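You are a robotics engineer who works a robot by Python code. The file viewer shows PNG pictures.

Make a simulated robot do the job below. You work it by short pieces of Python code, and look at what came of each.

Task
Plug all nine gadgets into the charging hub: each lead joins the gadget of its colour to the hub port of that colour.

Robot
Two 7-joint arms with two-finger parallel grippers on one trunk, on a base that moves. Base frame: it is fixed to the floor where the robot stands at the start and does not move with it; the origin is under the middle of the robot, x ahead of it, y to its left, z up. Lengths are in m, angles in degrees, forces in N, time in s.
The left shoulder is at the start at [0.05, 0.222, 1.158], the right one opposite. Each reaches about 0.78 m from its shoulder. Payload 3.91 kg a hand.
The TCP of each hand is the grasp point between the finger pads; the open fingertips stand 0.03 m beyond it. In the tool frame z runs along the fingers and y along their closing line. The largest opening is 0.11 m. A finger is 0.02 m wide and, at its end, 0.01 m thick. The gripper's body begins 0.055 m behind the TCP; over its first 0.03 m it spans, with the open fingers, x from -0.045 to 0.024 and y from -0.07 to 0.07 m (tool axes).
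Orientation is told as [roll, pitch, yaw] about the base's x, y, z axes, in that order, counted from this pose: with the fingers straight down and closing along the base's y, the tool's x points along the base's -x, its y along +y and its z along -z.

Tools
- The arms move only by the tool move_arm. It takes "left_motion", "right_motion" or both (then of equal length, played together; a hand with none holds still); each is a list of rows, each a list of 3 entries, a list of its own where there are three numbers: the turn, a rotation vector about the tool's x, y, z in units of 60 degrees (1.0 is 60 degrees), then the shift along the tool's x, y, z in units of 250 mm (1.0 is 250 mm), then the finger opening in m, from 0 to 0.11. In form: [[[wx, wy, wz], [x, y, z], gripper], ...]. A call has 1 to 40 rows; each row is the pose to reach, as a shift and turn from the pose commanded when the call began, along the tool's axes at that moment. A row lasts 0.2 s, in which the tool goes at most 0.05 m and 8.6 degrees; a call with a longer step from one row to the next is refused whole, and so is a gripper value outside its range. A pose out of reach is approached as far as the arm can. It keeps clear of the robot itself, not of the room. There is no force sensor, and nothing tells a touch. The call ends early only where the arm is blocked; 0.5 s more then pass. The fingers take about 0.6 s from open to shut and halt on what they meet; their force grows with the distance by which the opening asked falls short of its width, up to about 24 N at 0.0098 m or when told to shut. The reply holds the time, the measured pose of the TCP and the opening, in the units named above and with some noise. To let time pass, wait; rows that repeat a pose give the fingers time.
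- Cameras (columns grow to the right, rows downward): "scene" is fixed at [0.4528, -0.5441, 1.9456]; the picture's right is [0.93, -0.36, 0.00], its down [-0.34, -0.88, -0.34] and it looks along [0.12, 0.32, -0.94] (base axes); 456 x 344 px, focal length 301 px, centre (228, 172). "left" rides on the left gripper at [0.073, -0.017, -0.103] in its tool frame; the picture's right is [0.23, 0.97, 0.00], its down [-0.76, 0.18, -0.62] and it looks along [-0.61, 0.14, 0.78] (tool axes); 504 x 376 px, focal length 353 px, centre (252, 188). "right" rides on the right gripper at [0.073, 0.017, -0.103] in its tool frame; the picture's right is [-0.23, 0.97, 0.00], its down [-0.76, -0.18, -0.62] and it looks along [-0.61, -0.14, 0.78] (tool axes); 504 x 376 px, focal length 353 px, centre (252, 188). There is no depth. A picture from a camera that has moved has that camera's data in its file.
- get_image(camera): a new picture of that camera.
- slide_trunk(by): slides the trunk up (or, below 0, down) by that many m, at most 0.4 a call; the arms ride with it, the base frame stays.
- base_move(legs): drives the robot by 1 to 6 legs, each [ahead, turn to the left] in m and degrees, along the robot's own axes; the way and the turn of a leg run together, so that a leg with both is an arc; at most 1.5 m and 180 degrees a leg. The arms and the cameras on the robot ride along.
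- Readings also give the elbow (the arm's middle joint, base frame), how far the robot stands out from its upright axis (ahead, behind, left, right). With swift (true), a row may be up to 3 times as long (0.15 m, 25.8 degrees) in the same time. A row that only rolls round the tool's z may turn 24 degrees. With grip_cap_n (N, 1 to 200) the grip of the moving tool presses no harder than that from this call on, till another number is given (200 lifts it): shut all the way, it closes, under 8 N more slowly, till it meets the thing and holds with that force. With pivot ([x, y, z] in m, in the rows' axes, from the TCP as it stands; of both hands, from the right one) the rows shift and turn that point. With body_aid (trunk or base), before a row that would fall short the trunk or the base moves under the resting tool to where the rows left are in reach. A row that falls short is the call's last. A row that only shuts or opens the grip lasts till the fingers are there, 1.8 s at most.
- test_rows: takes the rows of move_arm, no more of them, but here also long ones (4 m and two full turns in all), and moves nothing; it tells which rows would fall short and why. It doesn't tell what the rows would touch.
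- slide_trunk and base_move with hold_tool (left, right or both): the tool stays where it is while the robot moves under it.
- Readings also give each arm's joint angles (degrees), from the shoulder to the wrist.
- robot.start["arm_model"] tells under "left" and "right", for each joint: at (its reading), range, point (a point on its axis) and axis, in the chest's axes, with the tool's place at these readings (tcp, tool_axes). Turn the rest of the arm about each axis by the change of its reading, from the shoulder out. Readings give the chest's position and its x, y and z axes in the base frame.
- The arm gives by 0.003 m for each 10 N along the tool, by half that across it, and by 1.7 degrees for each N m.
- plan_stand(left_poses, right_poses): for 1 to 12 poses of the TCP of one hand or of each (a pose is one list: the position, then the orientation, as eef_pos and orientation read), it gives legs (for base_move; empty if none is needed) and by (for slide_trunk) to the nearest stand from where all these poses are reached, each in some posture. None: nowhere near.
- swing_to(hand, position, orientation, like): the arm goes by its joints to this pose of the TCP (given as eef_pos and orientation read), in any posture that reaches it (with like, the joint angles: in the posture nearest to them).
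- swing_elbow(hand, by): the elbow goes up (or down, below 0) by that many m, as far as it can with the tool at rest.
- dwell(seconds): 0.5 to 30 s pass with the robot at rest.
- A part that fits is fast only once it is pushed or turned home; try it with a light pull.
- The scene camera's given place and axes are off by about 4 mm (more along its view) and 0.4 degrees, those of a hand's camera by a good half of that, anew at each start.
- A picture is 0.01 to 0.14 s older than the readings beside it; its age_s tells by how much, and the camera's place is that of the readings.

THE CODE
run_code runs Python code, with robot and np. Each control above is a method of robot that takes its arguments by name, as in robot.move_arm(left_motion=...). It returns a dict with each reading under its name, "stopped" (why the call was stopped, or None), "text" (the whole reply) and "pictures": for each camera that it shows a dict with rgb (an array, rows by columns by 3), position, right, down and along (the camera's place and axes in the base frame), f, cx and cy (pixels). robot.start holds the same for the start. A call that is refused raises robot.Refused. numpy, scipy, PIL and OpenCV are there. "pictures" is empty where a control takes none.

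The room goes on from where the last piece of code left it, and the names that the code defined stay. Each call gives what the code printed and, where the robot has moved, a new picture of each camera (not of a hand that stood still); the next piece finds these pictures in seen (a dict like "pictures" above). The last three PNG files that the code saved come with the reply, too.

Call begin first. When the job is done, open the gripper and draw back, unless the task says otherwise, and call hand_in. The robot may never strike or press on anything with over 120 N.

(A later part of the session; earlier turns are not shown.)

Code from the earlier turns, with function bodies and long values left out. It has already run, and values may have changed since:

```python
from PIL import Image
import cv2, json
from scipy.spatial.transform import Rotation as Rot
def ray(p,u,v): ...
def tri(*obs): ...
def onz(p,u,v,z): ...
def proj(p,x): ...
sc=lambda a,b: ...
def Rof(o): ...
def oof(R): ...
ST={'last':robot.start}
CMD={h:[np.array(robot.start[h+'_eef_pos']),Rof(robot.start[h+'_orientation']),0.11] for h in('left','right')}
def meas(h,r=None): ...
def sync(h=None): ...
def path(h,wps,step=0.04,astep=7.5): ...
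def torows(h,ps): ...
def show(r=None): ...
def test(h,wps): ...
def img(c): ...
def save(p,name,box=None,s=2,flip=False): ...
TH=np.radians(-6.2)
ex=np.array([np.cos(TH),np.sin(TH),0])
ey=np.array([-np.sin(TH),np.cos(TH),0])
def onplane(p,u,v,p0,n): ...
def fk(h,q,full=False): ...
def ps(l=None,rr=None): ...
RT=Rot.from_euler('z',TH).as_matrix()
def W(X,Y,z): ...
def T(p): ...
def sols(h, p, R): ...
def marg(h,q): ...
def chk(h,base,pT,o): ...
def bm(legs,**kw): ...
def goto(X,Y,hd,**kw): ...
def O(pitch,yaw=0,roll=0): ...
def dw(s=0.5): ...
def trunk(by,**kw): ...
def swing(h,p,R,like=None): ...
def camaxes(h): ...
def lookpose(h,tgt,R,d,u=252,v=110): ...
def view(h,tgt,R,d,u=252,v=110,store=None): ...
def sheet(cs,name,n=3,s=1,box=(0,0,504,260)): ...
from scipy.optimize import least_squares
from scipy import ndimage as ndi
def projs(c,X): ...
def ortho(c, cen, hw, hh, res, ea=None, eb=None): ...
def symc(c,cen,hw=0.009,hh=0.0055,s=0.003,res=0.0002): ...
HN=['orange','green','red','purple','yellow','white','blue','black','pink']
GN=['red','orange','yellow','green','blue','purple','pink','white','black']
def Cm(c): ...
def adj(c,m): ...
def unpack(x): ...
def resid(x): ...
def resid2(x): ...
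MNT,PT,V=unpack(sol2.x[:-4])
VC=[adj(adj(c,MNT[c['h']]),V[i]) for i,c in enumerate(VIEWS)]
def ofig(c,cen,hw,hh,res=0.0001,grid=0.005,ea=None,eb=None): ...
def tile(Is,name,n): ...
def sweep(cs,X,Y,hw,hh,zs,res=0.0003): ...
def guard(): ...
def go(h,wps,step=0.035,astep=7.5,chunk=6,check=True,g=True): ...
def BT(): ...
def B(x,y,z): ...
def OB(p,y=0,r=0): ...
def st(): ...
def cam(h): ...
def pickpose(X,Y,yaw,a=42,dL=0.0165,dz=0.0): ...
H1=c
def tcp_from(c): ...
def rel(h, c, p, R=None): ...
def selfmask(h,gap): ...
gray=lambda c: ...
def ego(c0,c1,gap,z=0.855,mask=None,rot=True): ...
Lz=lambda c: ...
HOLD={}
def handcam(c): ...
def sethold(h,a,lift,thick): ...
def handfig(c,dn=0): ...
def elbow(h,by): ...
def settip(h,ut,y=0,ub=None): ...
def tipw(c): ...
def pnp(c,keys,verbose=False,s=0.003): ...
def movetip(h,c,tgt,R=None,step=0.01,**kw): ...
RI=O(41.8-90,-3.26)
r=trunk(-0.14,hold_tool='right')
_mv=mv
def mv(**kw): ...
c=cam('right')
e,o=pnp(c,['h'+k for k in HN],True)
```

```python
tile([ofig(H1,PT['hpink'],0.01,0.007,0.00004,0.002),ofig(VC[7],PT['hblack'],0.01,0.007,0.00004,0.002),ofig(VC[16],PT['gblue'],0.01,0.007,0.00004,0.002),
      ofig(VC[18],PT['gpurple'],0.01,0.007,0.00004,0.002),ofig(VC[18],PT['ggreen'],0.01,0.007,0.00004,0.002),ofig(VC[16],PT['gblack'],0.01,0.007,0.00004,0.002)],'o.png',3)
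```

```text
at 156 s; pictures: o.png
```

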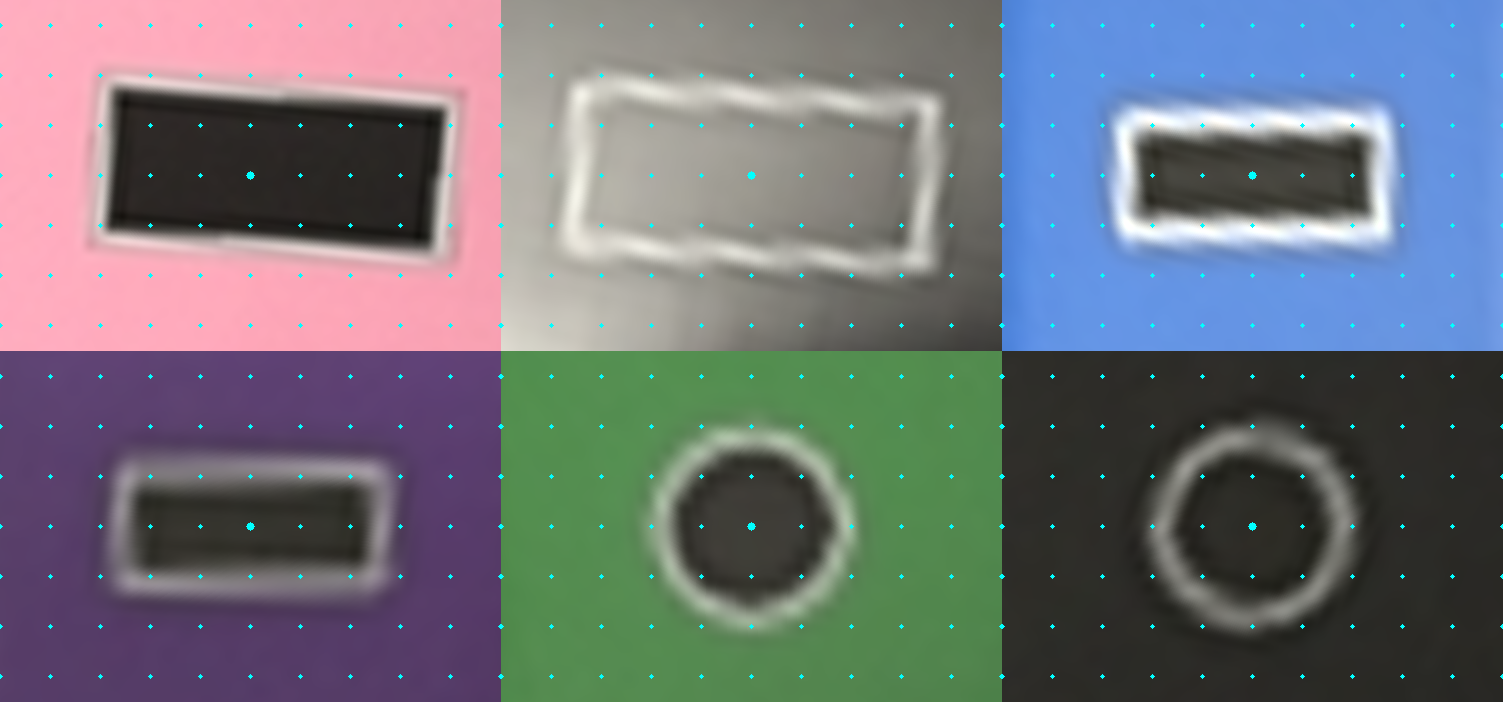

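```python
ROUND={'gblack','ggreen','gyellow'}
PYAW=lambda k:-3.28 if k[0]=='h' else -0.37
def findport(c,k,sy=0.005,sx=0.011,res=0.0002,cen=None):
    cen=PT[k] if cen is None else cen
    Ry=Rot.from_euler('z',PYAW(k),degrees=True).as_matrix();ea=-Ry@ey;eb=-Ry@ex
    a,b=(0.0066,0.00285) if k[0]=='h' else ((0.00325,0.00325) if k in ROUND else (0.00475,0.00185))
    d=np.linalg.norm(cen-c['position']);px=d/352.9;el=max(0.12,(c['position'][2]-cen[2])/d)
    mb=0.0012+px/el
    hw,hh=a+0.0018,b+mb
    I=ortho(c,cen,hw+sy,hh+sx,res,ea,eb).astype(np.float32).min(2)
    na,nb=round(hw/res),round(hh/res)
    A,Bb=np.meshgrid(np.arange(-na,na+1)*res,np.arange(-nb,nb+1)*res)
    sd=np.hypot(A,Bb)-a if k in ROUND else np.maximum(np.abs(A)-a,np.abs(Bb)-b)
    out={'white':1.0,'pink':0.7,'black':0.05}.get(k[1:],0.2)
    cl=lambda t:np.clip(t/res+.5,0,1)
    Tm=cl(sd)-(1-out)*cl(sd-0.0006)
    bl=0.5 if c['h']=='right' else 0.8
    Tm=ndi.gaussian_filter(Tm,(bl*px/el/res,bl*px/res),mode='nearest').astype(np.float32)
    M=cv2.matchTemplate(I,Tm,cv2.TM_CCOEFF_NORMED);j,i=np.unravel_index(M.argmax(),M.shape);di=dj=0
    if 0<i<M.shape[1]-1: di=0.5*(M[j,i-1]-M[j,i+1])/(M[j,i-1]-2*M[j,i]+M[j,i+1])
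    if 0<j<M.shape[0]-1: dj=0.5*(M[j-1,i]-M[j+1,i])/(M[j-1,i]-2*M[j,i]+M[j+1,i])
    return cen+ea*(i+di-(M.shape[1]-1)/2)*res+eb*(j+dj-(M.shape[0]-1)/2)*res,float(M.max())
def pnp(c,keys,verbose=False,qmin=0.65):
    obs=[];m=selfmask(c['h'],0.014)
    for k in keys:
        uv=proj(c,PT[k])
        if not(15<uv[0]<489 and 8<uv[1]<250) or m[int(uv[1]),int(uv[0])]==0: continue
        x,q=findport(c,k)
        if verbose:print(k,np.round(T(x-PT[k])*1e3,1),round(float(q),2))
        if q>qmin: obs.append((k,proj(c,x)))
    if not obs: return c,[]
    fn=lambda m:np.r_[np.ravel([(proj(adj(c,m),PT[k])-uv)/.15 for k,uv in obs]),m/np.array([.0015]*3+[.002]*3)]
    so=least_squares(fn,np.zeros(6),x_scale=1e-3,loss='soft_l1');return adj(c,so.x),[(k,round(float(np.hypot(*so.fun[2*i:2*i+2]))*.15,2)) for i,(k,uv) in enumerate(obs)]
HK=['h'+k for k in HN];GK=['g'+k for k in GN]
e,o=pnp(c,HK,True);print(o,T(tipw(c)-PT['hblack']),T(tipw(e)-PT['hblack']))
```

```text
hwhite [-3.5 -1.6  0. ] 0.99
hblue [-3.6 -0.7  0. ] 0.8
hblack [-3.4  0.3  0. ] 0.76
hpink [-3.4  1.3  0. ] 0.98
[('hwhite', 0.01), ('hblue', 0.05), ('hblack', 0.06), ('hpink', 0.03)] [-0.0001  0.0004  0.0058] [0.     0.0007 0.0071]
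at 156 s; pictures: none, as the robot has not moved
```

```python
def off(h,k,verbose=False):
    c=cam(h);e,o=pnp(c,[j for j in (HK if k[0]=='h' else GK) if j not in DONE],verbose)
    d=T(tipw(e)-PT[k]);R=tcp_from(e)[1]
    print('  tip',np.round(d*1e3,2),'ori',np.round(oof(R)-[0,0,np.degrees(TH)],1),o);return e,d
DONE=set()
def nudge(h,d,**kw): return mv(**{h:[(CMD[h][0]+RT@np.array(d),)]},step=0.004,**kw)
movetip('right',e,PT['hblack']+[0,0,0.003],RI,step=0.004);dw();e,d=off('right','hblack')
for i in range(3):
    if np.hypot(d[0],d[1])<0.0003:break
    nudge('right',[-d[0],-d[1],0]);dw();e,d=off('right','hblack')
save(e,'r.png',(170,30,350,180),6,True)
```

```text
tip [ 0.93 -0.07  2.76] ori [ -0.2 -48.2  -3.1] [('hwhite', 0.03), ('hblue', 0.03), ('hpink', 0.01)]
  tip [-0.07  0.18  2.69] ori [ -0.2 -48.1  -3.1] [('hwhite', 0.02), ('hblue', 0.05), ('hblack', 0.12), ('hpink', 0.05)]
at 158 s; pictures: scene, right, r.png
```

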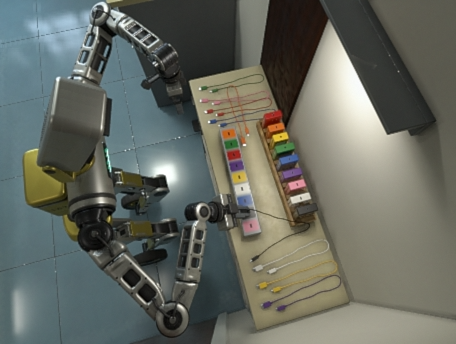

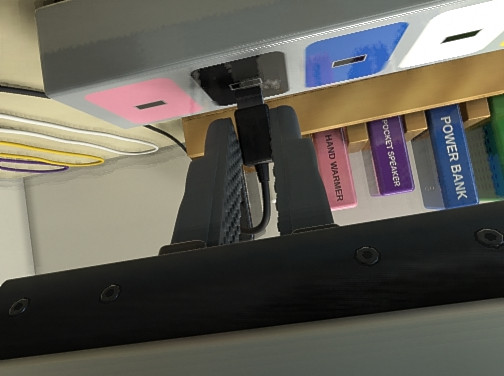

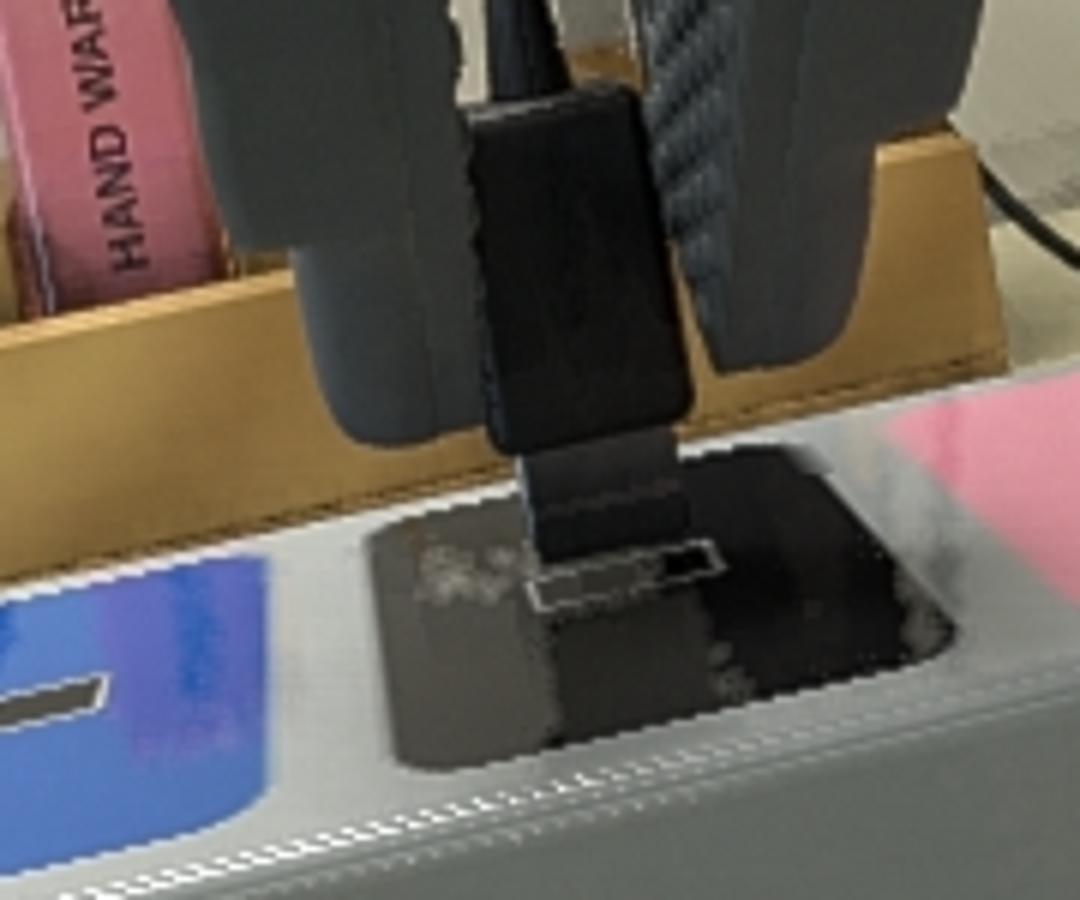

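```python
DONE={'hblack'}
zc=d[2];Es=[]
for i in range(6):
    nudge('right',[0,0,-0.0015]);zc-=0.0015;e,d=off('right','hblack');Es.append(e)
    if d[2]-zc>0.0018: print('lag');break
sheet(Es,'r.png',3,4,(190,50,320,170))
```

```text
tip [-0.81  0.36  1.67] ori [ -0.2 -48.1  -3.1] [('hwhite', 0.03), ('hblue', 0.06), ('hpink', 0.04)]
  tip [-0.34  0.35  1.03] ori [ -0.2 -48.1  -3. ] [('hwhite', 0.03), ('hblue', 0.06), ('hpink', 0.03)]
  tip [-0.5   0.38 -0.32] ori [ -0.2 -48.3  -3.1] [('hwhite', 0.01), ('hblue', 0.03), ('hpink', 0.03)]
  tip [-0.56  0.38 -1.02] ori [ -0.2 -48.4  -3.1] [('hwhite', 0.0), ('hblue', 0.02), ('hpink', 0.01)]
lag
at 160 s; pictures: scene, right, r.png
```

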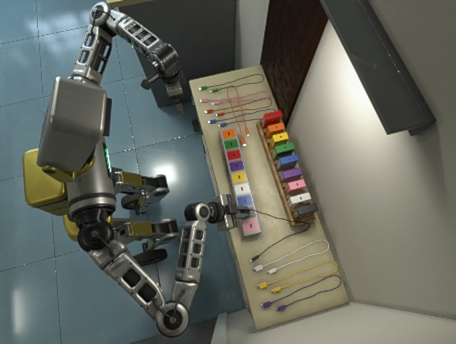

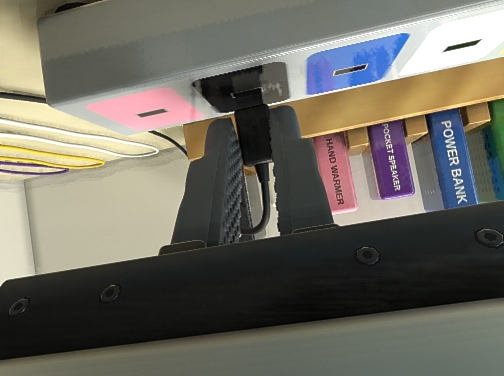

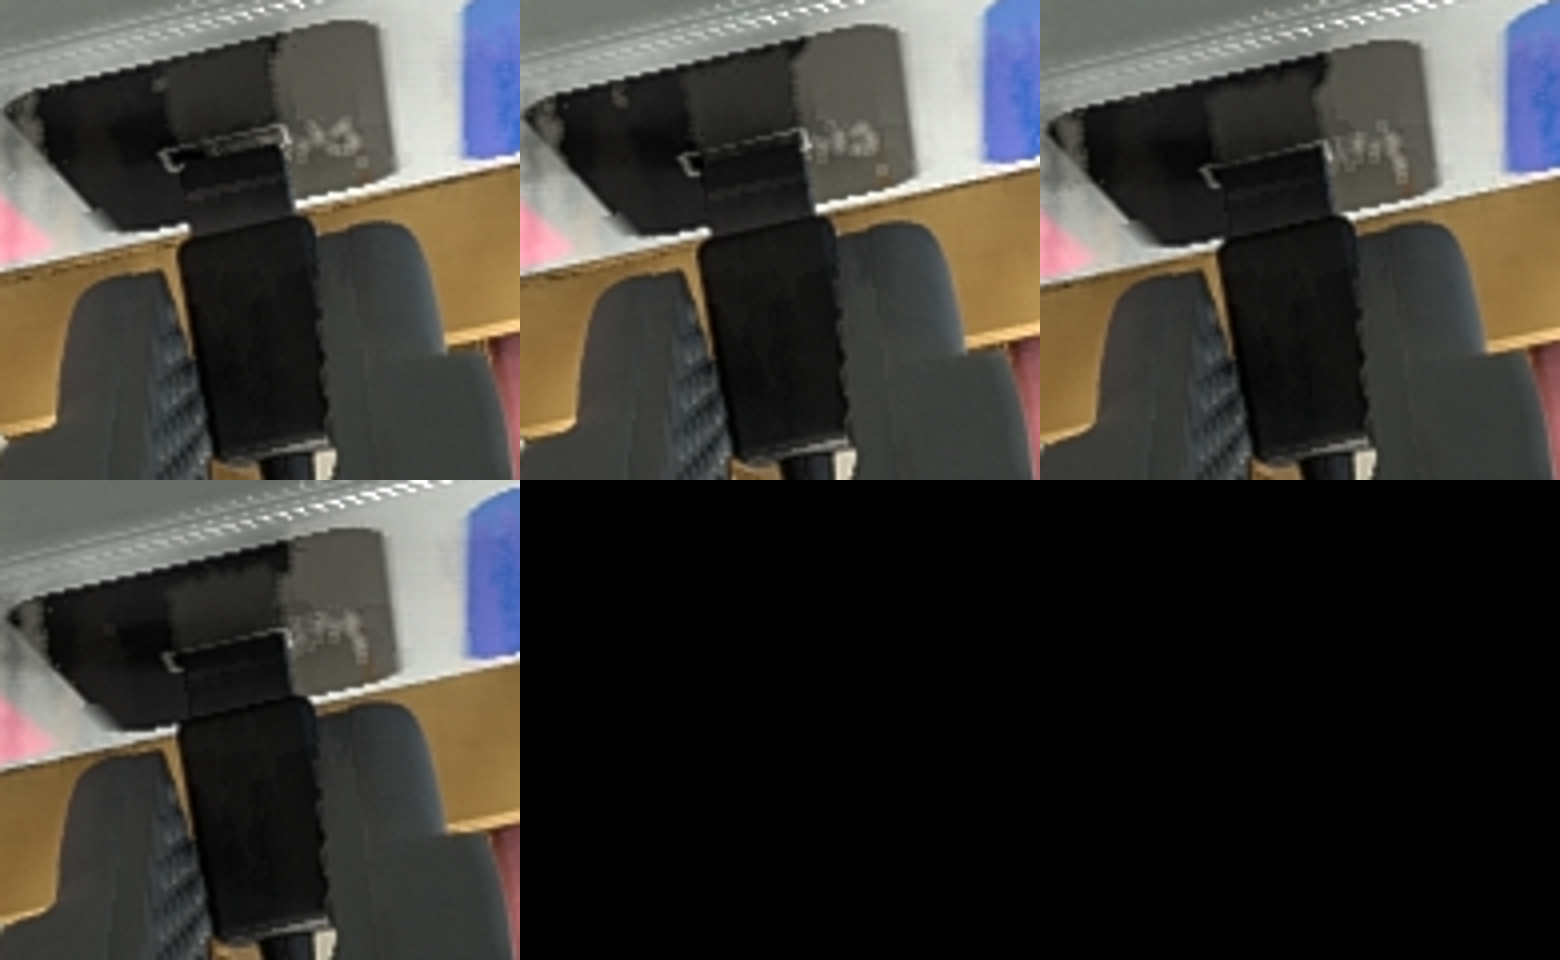

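```python
Es=[];nudge('right',[0.0004,-0.0004,0])
for i in range(9):
    nudge('right',[0,0,-0.0015]);zc-=0.0015;e,d=off('right','hblack');Es.append(e);print(round(zc*1e3,1))
    if d[2]-zc>0.004: print('lag');break
sheet(Es[-6:],'r.png',3,4,(190,50,320,170))
```

```text
tip [-0.53  0.22 -1.7 ] ori [ -0.2 -48.5  -3.1] [('hwhite', 0.03), ('hblue', 0.05), ('hpink', 0.02)]
-4.8
  tip [-0.54 -0.01 -2.67] ori [ -0.3 -48.6  -3.1] [('hwhite', 0.03), ('hblue', 0.03), ('hpink', 0.01)]
-6.3
  tip [-0.49 -0.05 -3.04] ori [ -0.3 -48.7  -3.1] [('hwhite', 0.03), ('hblue', 0.03), ('hpink', 0.01)]
-7.8
lag
at 162 s; pictures: scene, r.png
```

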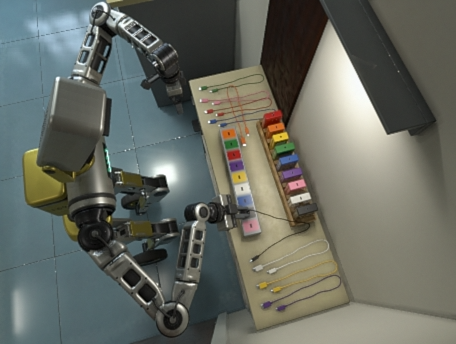

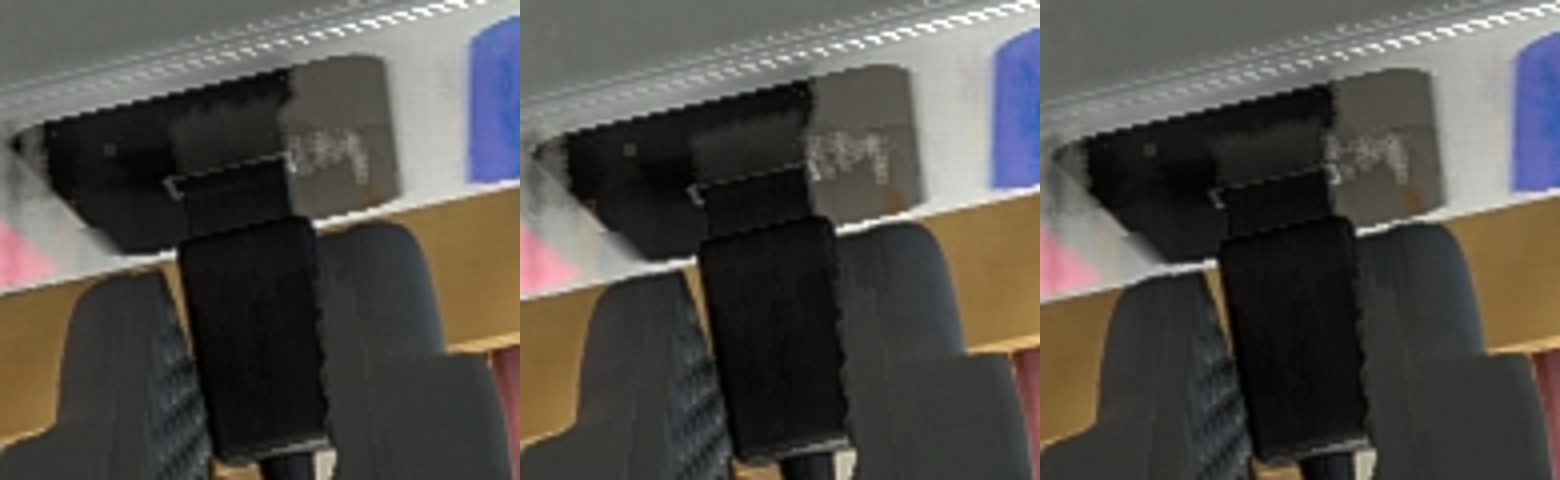

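```python
Es=[];nudge('right',[0.0004,0,0])
for i in range(9):
    nudge('right',[0,0,-0.0012]);zc-=0.0012;e,d=off('right','hblack');Es.append(e);print(round(zc*1e3,1))
    if d[2]-zc>0.007: print('lag');break
sheet(Es[-6:],'r.png',3,4,(190,50,320,170))
```

```text
tip [-0.56 -0.06 -3.62] ori [ -0.2 -48.7  -3.1] [('hwhite', 0.02), ('hblue', 0.03), ('hpink', 0.03)]
-9.0
  tip [-0.55 -0.08 -4.13] ori [ -0.2 -48.8  -3.1] [('hwhite', 0.01), ('hblue', 0.02), ('hpink', 0.01)]
-10.2
  tip [-0.52 -0.11 -6.82] ori [ -0.2 -48.7  -3. ] [('hwhite', 0.02), ('hblue', 0.03), ('hpink', 0.01)]
-11.4
  tip [-0.48 -0.12 -7.48] ori [ -0.2 -48.7  -3. ] [('hwhite', 0.02), ('hblue', 0.03), ('hpink', 0.01)]
-12.6
  tip [-0.45 -0.1  -8.63] ori [ -0.2 -48.7  -3. ] [('hwhite', 0.01), ('hblue', 0.03), ('hpink', 0.03)]
-13.8
  tip [-0.46 -0.12 -8.67] ori [ -0.2 -48.8  -3. ] [('hwhite', 0.03), ('hblue', 0.05), ('hpink', 0.03)]
-15.0
  tip [-0.42 -0.13 -8.72] ori [ -0.2 -49.   -3. ] [('hwhite', 0.02), ('hblue', 0.03), ('hpink', 0.03)]
-16.2
lag
at 165 s; pictures: scene, right, r.png
```

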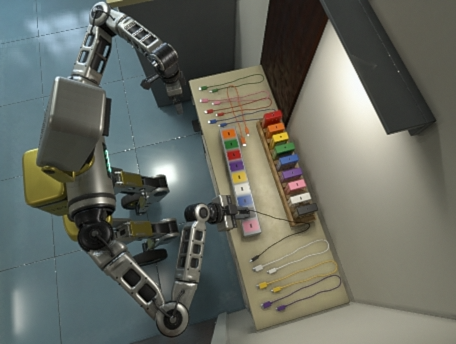

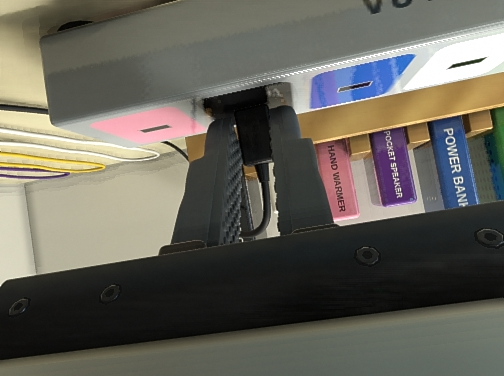

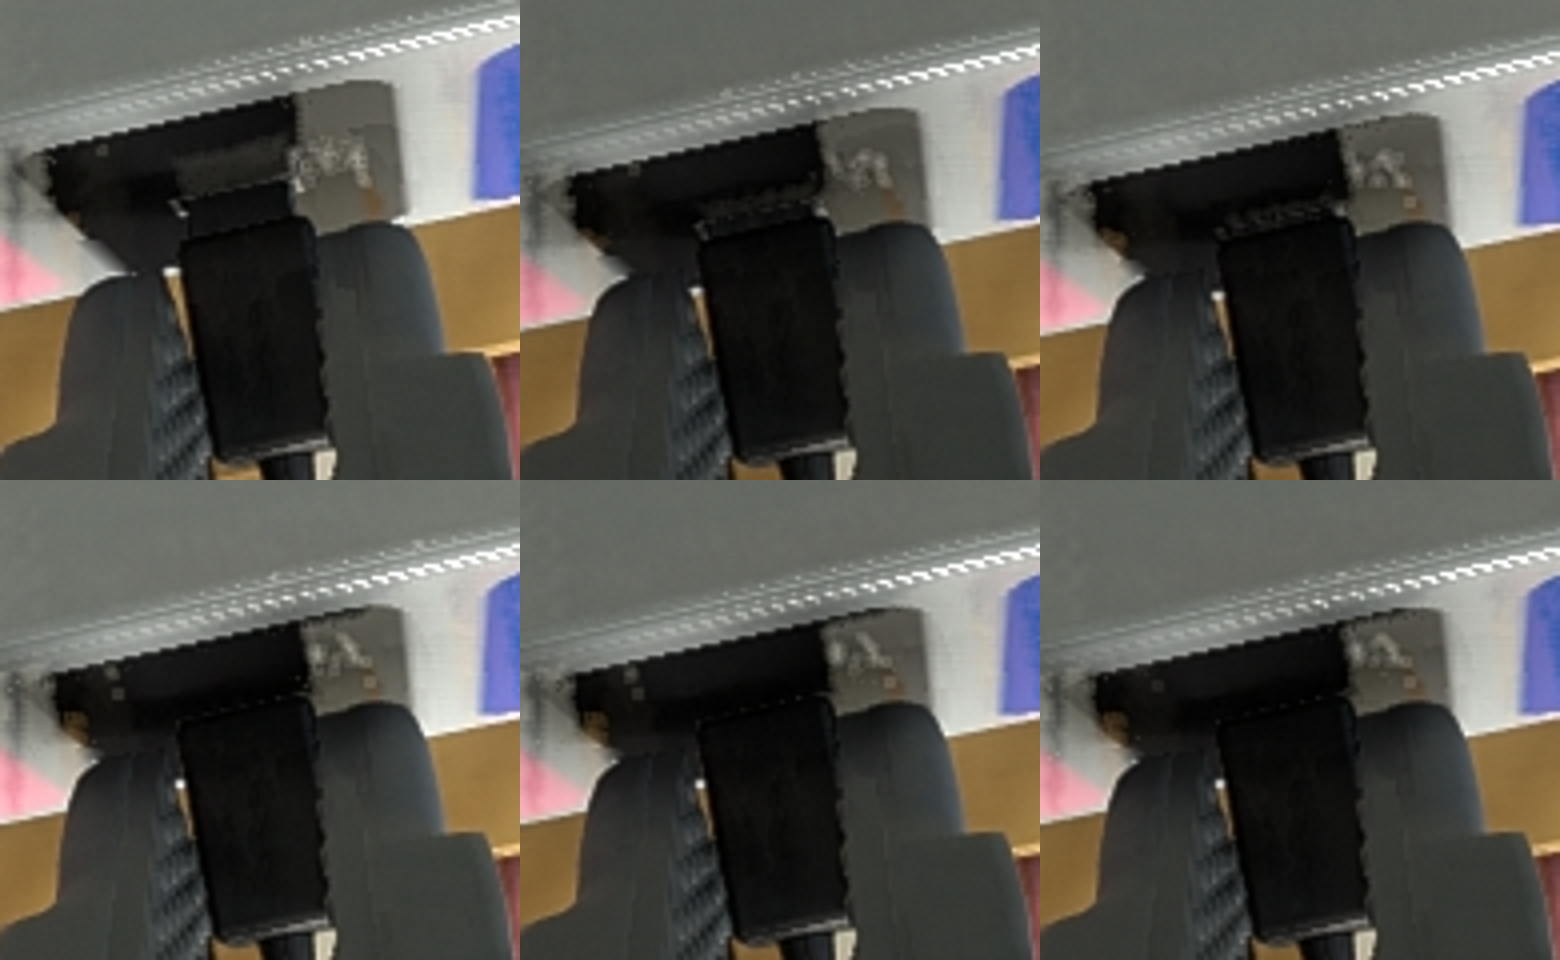

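```python
for dz in(0.004,0.003,0.001,0.001,0.001,0.001):
    nudge('right',[0,0,dz]);zc+=dz;e,d=off('right','hblack');print(round(zc*1e3,1))
    if d[2]>-0.008:break
```

```text
tip [-0.43 -0.12 -8.75] ori [ -0.2 -48.6  -3. ] [('hwhite', 0.02), ('hblue', 0.03), ('hpink', 0.03)]
-12.2
  tip [-0.49 -0.14 -8.78] ori [ -0.2 -48.3  -3. ] [('hwhite', 0.03), ('hblue', 0.05), ('hpink', 0.02)]
-9.2
  tip [-0.52 -0.12 -8.72] ori [ -0.1 -48.   -3.1] [('hwhite', 0.03), ('hblue', 0.06), ('hpink', 0.03)]
-8.2
  tip [-0.54 -0.12 -8.71] ori [ -0.1 -47.9  -3.1] [('hwhite', 0.04), ('hblue', 0.08), ('hpink', 0.03)]
-7.2
  tip [-0.59 -0.1  -8.68] ori [ -0.1 -47.6  -3.1] [('hwhite', 0.02), ('hblue', 0.02), ('hpink', 0.04)]
-6.2
  tip [-0.57 -0.19 -7.85] ori [ -0.2 -47.5  -3.1] [('hwhite', 0.01), ('hblue', 0.01), ('hpink', 0.02)]
-5.2
at 168 s; pictures: scene
```

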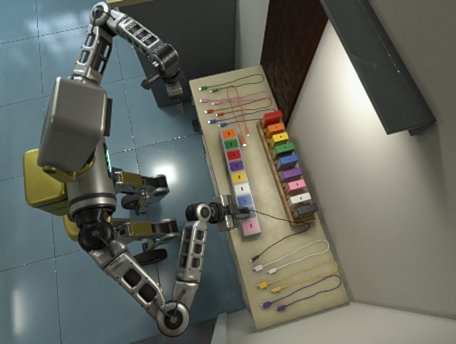

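```python
for dz in(-0.005,-0.003,-0.003,0.004,0.002):
    nudge('right',[0,0,dz]);zc+=dz;e,d=off('right','hblack');print(round(zc*1e3,1))
mv(right=[(None,None,0.026)]);dw();c1=cam('right')
nudge('right',[-0.012,0,0.008]);
go('right',[(CMD['right'][0]+RT@np.array([-0.03,0,0.025]),)],step=0.015);dw();c2=cam('right')
sheet([c1,c2],'r.png',2,4,(160,0,360,200));st()
```

```text
tip [-0.52 -0.22 -7.05] ori [ -0.1 -48.   -3.1] [('hwhite', 0.02), ('hblue', 0.03), ('hpink', 0.03)]
-10.2
  tip [-0.48 -0.21 -7.05] ori [ -0.2 -48.6  -3.1] [('hwhite', 0.0), ('hblue', 0.02), ('hpink', 0.03)]
-13.2
  tip [-0.41 -0.26 -7.08] ori [ -0.2 -49.   -3. ] [('hwhite', 0.06), ('hblue', 0.11), ('hpink', 0.03)]
-16.2
  tip [-0.51 -0.23 -7.44] ori [ -0.2 -48.6  -3.1] [('hwhite', 0.02), ('hblue', 0.03), ('hpink', 0.01)]
-12.2
  tip [-0.48 -0.21 -7.47] ori [ -0.2 -48.3  -3.1] [('hwhite', 0.02), ('hblue', 0.04), ('hpink', 0.02)]
-10.2
left [0.4939 0.1613 1.0319] [-0.1  0.2  1.3] 0.11 [117.7, 57.3, -97.4, 118.3, -69.0, 97.1, -118.2] elb [0.338  0.3969 1.1771]
right [ 0.5684 -0.2905  0.9545] [ -0.1 -48.4  -3.1] 0.0259 [77.3, 67.1, -81.2, 140.0, -142.8, 81.3, -100.5] elb [ 0.3242 -0.5531  1.0703]
base [ 0.1325 -0.0635  1.    ] chest z 1.0991 t 174.1
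at 174 s; pictures: scene, right, r.png
```

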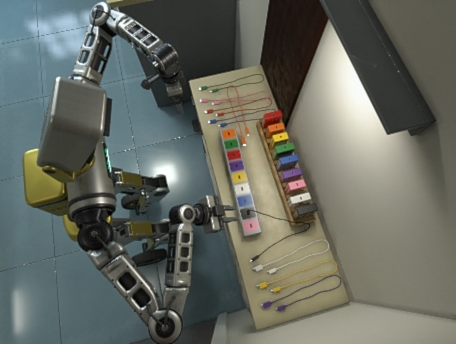

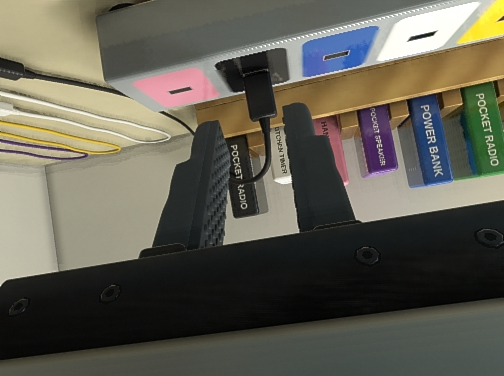

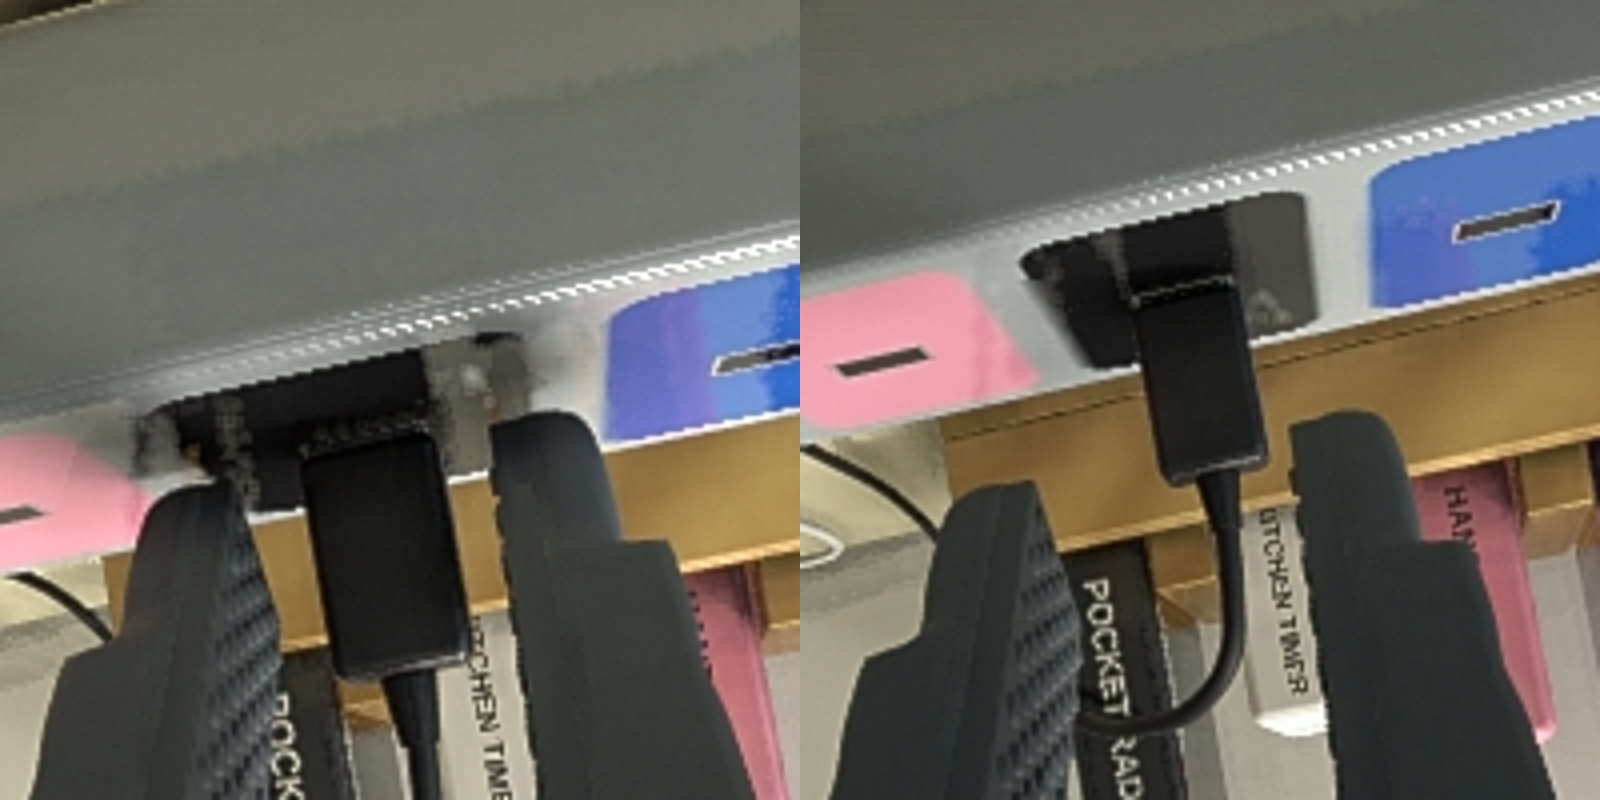

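```python
e,d=off('right','hblack')
movetip('right',e,PT['hblack']+RT@np.array([-0.012,-0.0002,0.002]),RI,step=0.015);dw();e,d=off('right','hblack')
movetip('right',e,PT['hblack']+RT@np.array([-0.0003,-0.0002,-0.0074]),RI,step=0.006);dw();e,d=off('right','hblack')
nudge('right',np.array([-0.0003,-0.0002,-0.0074])-d);dw();e,d=off('right','hblack')
c1=e;mv(right=[(None,None,0.0)]);dw();e,d=off('right','hblack');c2=e;z0=zc=d[2]
for i in range(8):
    nudge('right',[0,0,-0.0012]);zc-=0.0012;e,d=off('right','hblack');print(round(zc*1e3,1))
    if d[2]-zc>0.008: break
sheet([c1,c2,e],'r.png',3,4,(190,50,320,190))
```

```text
tip [-43.45   0.5   23.33] ori [ -0.1 -48.3  -3.1] [('hwhite', 0.04), ('hblue', 0.08), ('hpink', 0.03)]
  tip [-10.24  -0.31   1.08] ori [ -0.1 -48.2  -3.1] [('hwhite', 0.05), ('hblue', 0.09), ('hpink', 0.04)]
  tip [-0.68 -0.23 -7.03] ori [ -0.  -48.1  -3.5] [('hwhite', 0.01), ('hblue', 0.03), ('hpink', 0.02)]
  tip [-0.68 -0.11 -6.95] ori [ -0.  -48.1  -3.5] [('hwhite', 0.02), ('hblue', 0.03), ('hpink', 0.02)]
  tip [-0.62  0.24 -6.87] ori [  0.  -48.1  -3.5] [('hwhite', 0.02), ('hblue', 0.03), ('hpink', 0.02)]
  tip [-0.61  0.21 -6.88] ori [  0.1 -48.1  -3.5] [('hwhite', 0.03), ('hblue', 0.06), ('hpink', 0.02)]
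-8.1
  tip [-0.64  0.23 -6.87] ori [  0.2 -48.3  -3.5] [('hwhite', 0.04), ('hblue', 0.08), ('hpink', 0.04)]
-9.3
  tip [-0.68  0.26 -6.86] ori [  0.1 -48.6  -3.6] [('hwhite', 0.05), ('hblue', 0.08), ('hpink', 0.05)]
-10.5
  tip [-0.58  0.19 -6.91] ori [  0.  -48.7  -3.5] [('hwhite', 0.05), ('hblue', 0.09), ('hpink', 0.03)]
-11.7
  tip [-0.64  0.13 -7.49] ori [  0.1 -48.9  -3.5] [('hwhite', 0.03), ('hblue', 0.05), ('hpink', 0.02)]
-12.9
  tip [-0.63  0.05 -7.98] ori [  0.2 -49.   -3.6] [('hwhite', 0.03), ('hblue', 0.04), ('hpink', 0.01)]
-14.1
  tip [-0.57 -0.04 -8.07] ori [  0.2 -49.3  -3.6] [('hwhite', 0.03), ('hblue', 0.02), ('hpink', 0.02)]
-15.3
  tip [-0.6  -0.11 -8.12] ori [  0.2 -49.4  -3.6] [('hwhite', 0.03), ('hblue', 0.01), ('hpink', 0.02)]
-16.5
at 182 s; pictures: scene, right, r.png
```

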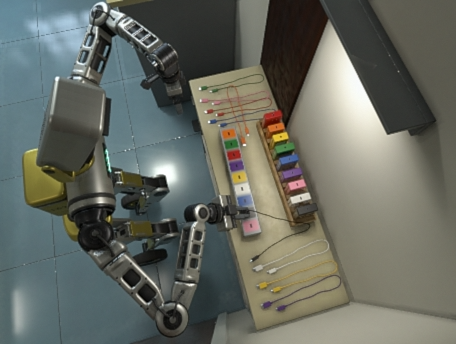

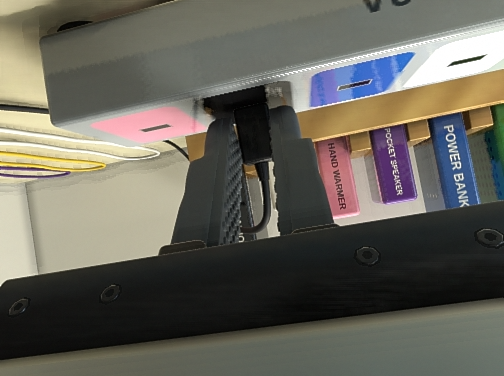

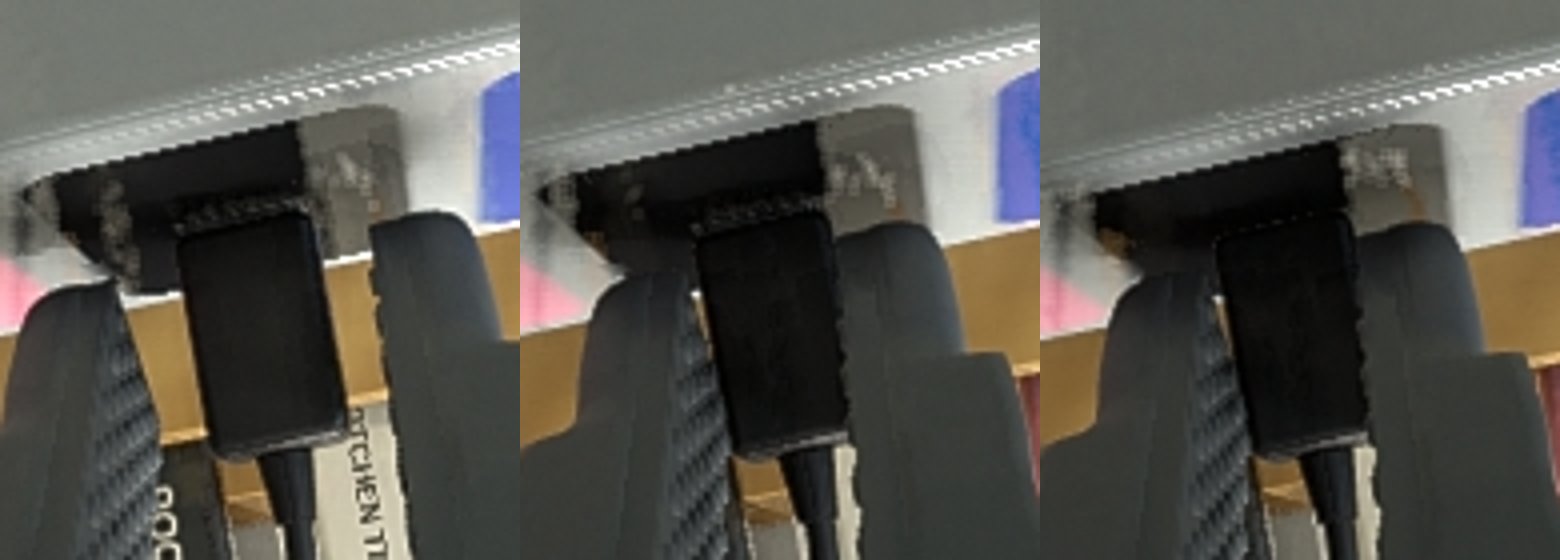

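```python
for dz in(0.004,0.002):
    nudge('right',[0,0,dz]);zc+=dz;e,d=off('right','hblack');print(round(zc*1e3,1))
mv(right=[(None,None,0.026)]);dw();c1=cam('right')
nudge('right',[-0.012,0,0.008]);
go('right',[(CMD['right'][0]+RT@np.array([-0.03,0,0.025]),)],step=0.015);dw();c2=cam('right')
sheet([c1,c2],'r.png',2,4,(160,0,360,200));st()
```

```text
tip [-0.67 -0.15 -8.18] ori [  0.3 -48.7  -3.6] [('hwhite', 0.02), ('hblue', 0.02), ('hpink', 0.01)]
-12.5
  tip [-0.64 -0.14 -8.16] ori [  0.3 -48.5  -3.6] [('hwhite', 0.02), ('hblue', 0.02), ('hpink', 0.02)]
-10.5
left [0.4947 0.1608 1.032 ] [-0.1  0.2  1.3] 0.11 [117.7, 57.3, -97.4, 118.3, -69.0, 97.1, -118.2] elb [0.3353 0.3991 1.1788]
right [ 0.5689 -0.2913  0.9523] [  0.1 -48.   -3.6] 0.0258 [76.3, 67.3, -80.1, 139.6, -142.3, 81.1, -101.1] elb [ 0.3236 -0.5523  1.0724]
base [ 0.1325 -0.0635  1.    ] chest z 1.0999 t 187.2
at 187 s; pictures: scene, right, r.png
```

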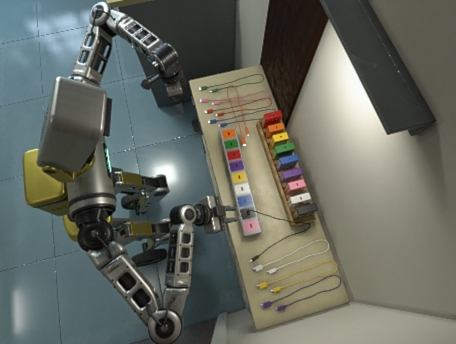

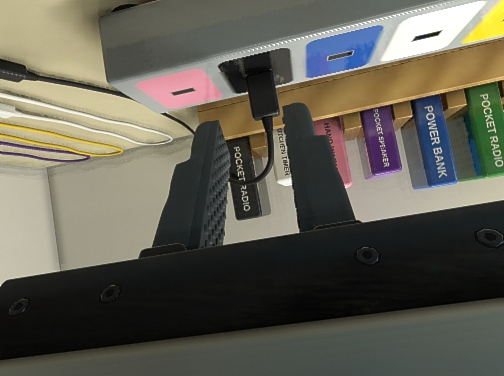

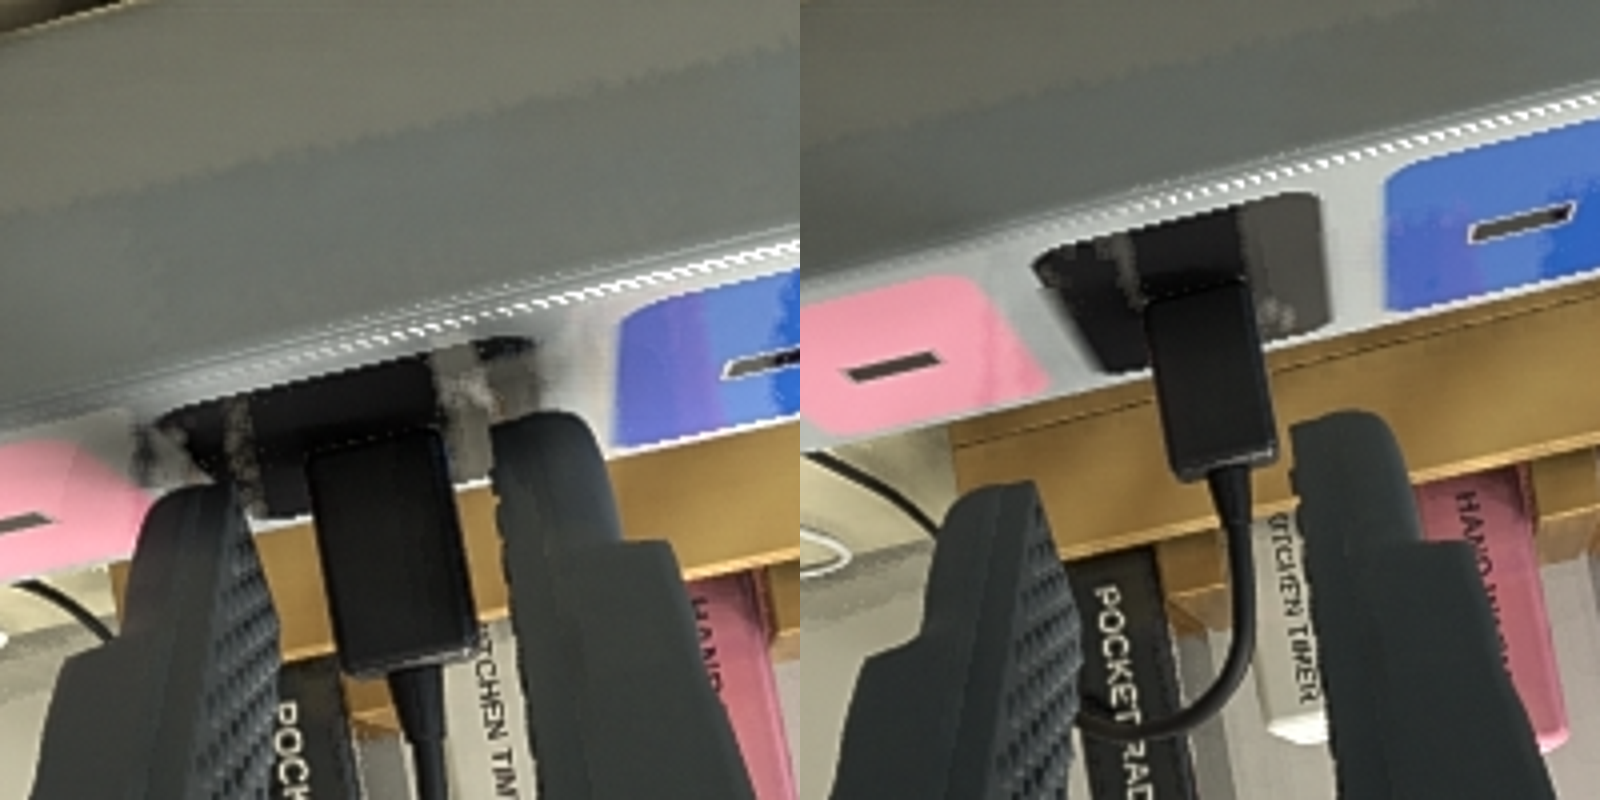

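```python
go('right',[(W(0.60,-0.29,1.03),O(-40)),(W(0.62,-0.27,1.08),O(-20))])
trunk(0.135);st()
r=swing('right',W(0.62,-0.27,1.2),O(-20),[105,45,-105,95,80,-65,65]);st()
```

```text
left [0.4943 0.1606 1.166 ] [-0.1  0.3  1.3] 0.11 [118.0, 57.1, -96.7, 117.7, -68.4, 97.9, -118.3] elb [0.3363 0.3979 1.3086]
right [ 0.6206 -0.2702  1.2117] [ -0.  -19.9  -0.2] 0.0258 [100.1, 46.6, -71.5, 101.8, -94.6, 102.7, -125.4] elb [ 0.404  -0.4857  1.2727]
base [ 0.1325 -0.0635  1.    ] chest z 1.228 t 191.1
left [0.4944 0.1603 1.1667] [-0.1  0.2  1.3] 0.11 [117.8, 57.2, -96.8, 117.9, -68.7, 97.6, -118.3] elb [0.3381 0.3965 1.3118]
right [ 0.6188 -0.2699  1.1994] [  0.2 -20.1   0. ] 0.0258 [117.1, 48.9, -96.5, 103.5, 94.2, -87.9, 55.1] elb [ 0.3809 -0.4957  1.3255]
base [ 0.1325 -0.0635  1.    ] chest z 1.2301 t 197.0
at 197 s; pictures: scene, right, left
```

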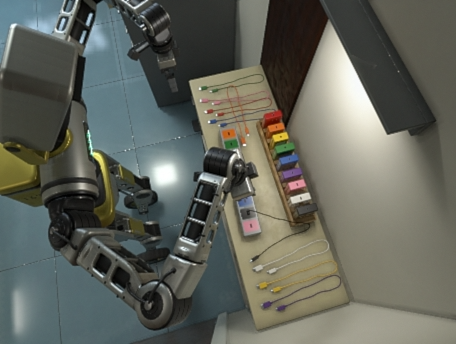

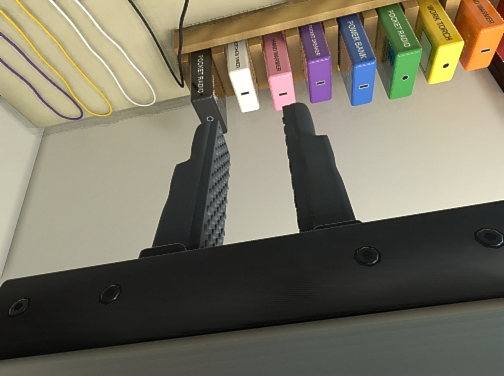

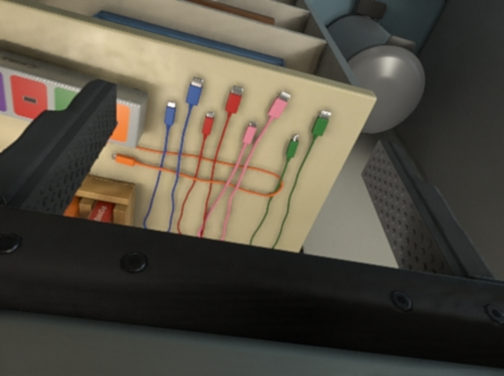

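```python
Ca=cam('right')
go('right',[(W(0.56,-0.33,1.15),O(0))])
bm([[0.18,-1]]);st()
go('right',[(W(0.70,-0.42,1.06),O(15),0.11)]);dw();Cb=cam('right');st()
save(Ca,'a.png',(140,0,260,120),7);save(Cb,'b.png',(200,60,440,220),5)
Image.fromarray(ofig(Cb,W(0.68,-0.46,0.857),0.09,0.08,0.0002,0.01)).save('o.png')
```

```text
STOPPED stopped in leg 1: the robot was blocked (the scanner: something stands in the base's way); the commanded pose is now the measured one
left [0.6298 0.1589 1.1665] [0.  0.2 0.7] 0.11 [117.8, 57.2, -96.8, 117.9, -68.7, 97.6, -118.3] elb [0.4767 0.3986 1.3114]
right [ 0.6901 -0.3311  1.1503] [-0.1  0.  -0.4] 0.0258 [112.9, 58.2, -98.2, 105.2, 104.5, -97.9, 47.9] elb [ 0.4874 -0.5267  1.2952]
base [ 0.2724 -0.0649  0.3   ] chest z 1.2299 t 203.6
left [0.6298 0.1589 1.1665] [0.  0.2 0.7] 0.11 [117.8, 57.2, -96.8, 117.9, -68.7, 97.6, -118.3] elb [0.4767 0.3986 1.3114]
right [ 0.7023 -0.4211  1.0616] [ 0.  14.9 -0.3] 0.1101 [101.2, 60.5, -103.2, 87.8, 102.4, -100.0, 27.4] elb [ 0.4845 -0.5323  1.2582]
base [ 0.2724 -0.0649  0.3   ] chest z 1.2299 t 205.5
at 205 s; pictures: scene, right, left, a.png, b.png, o.png
```

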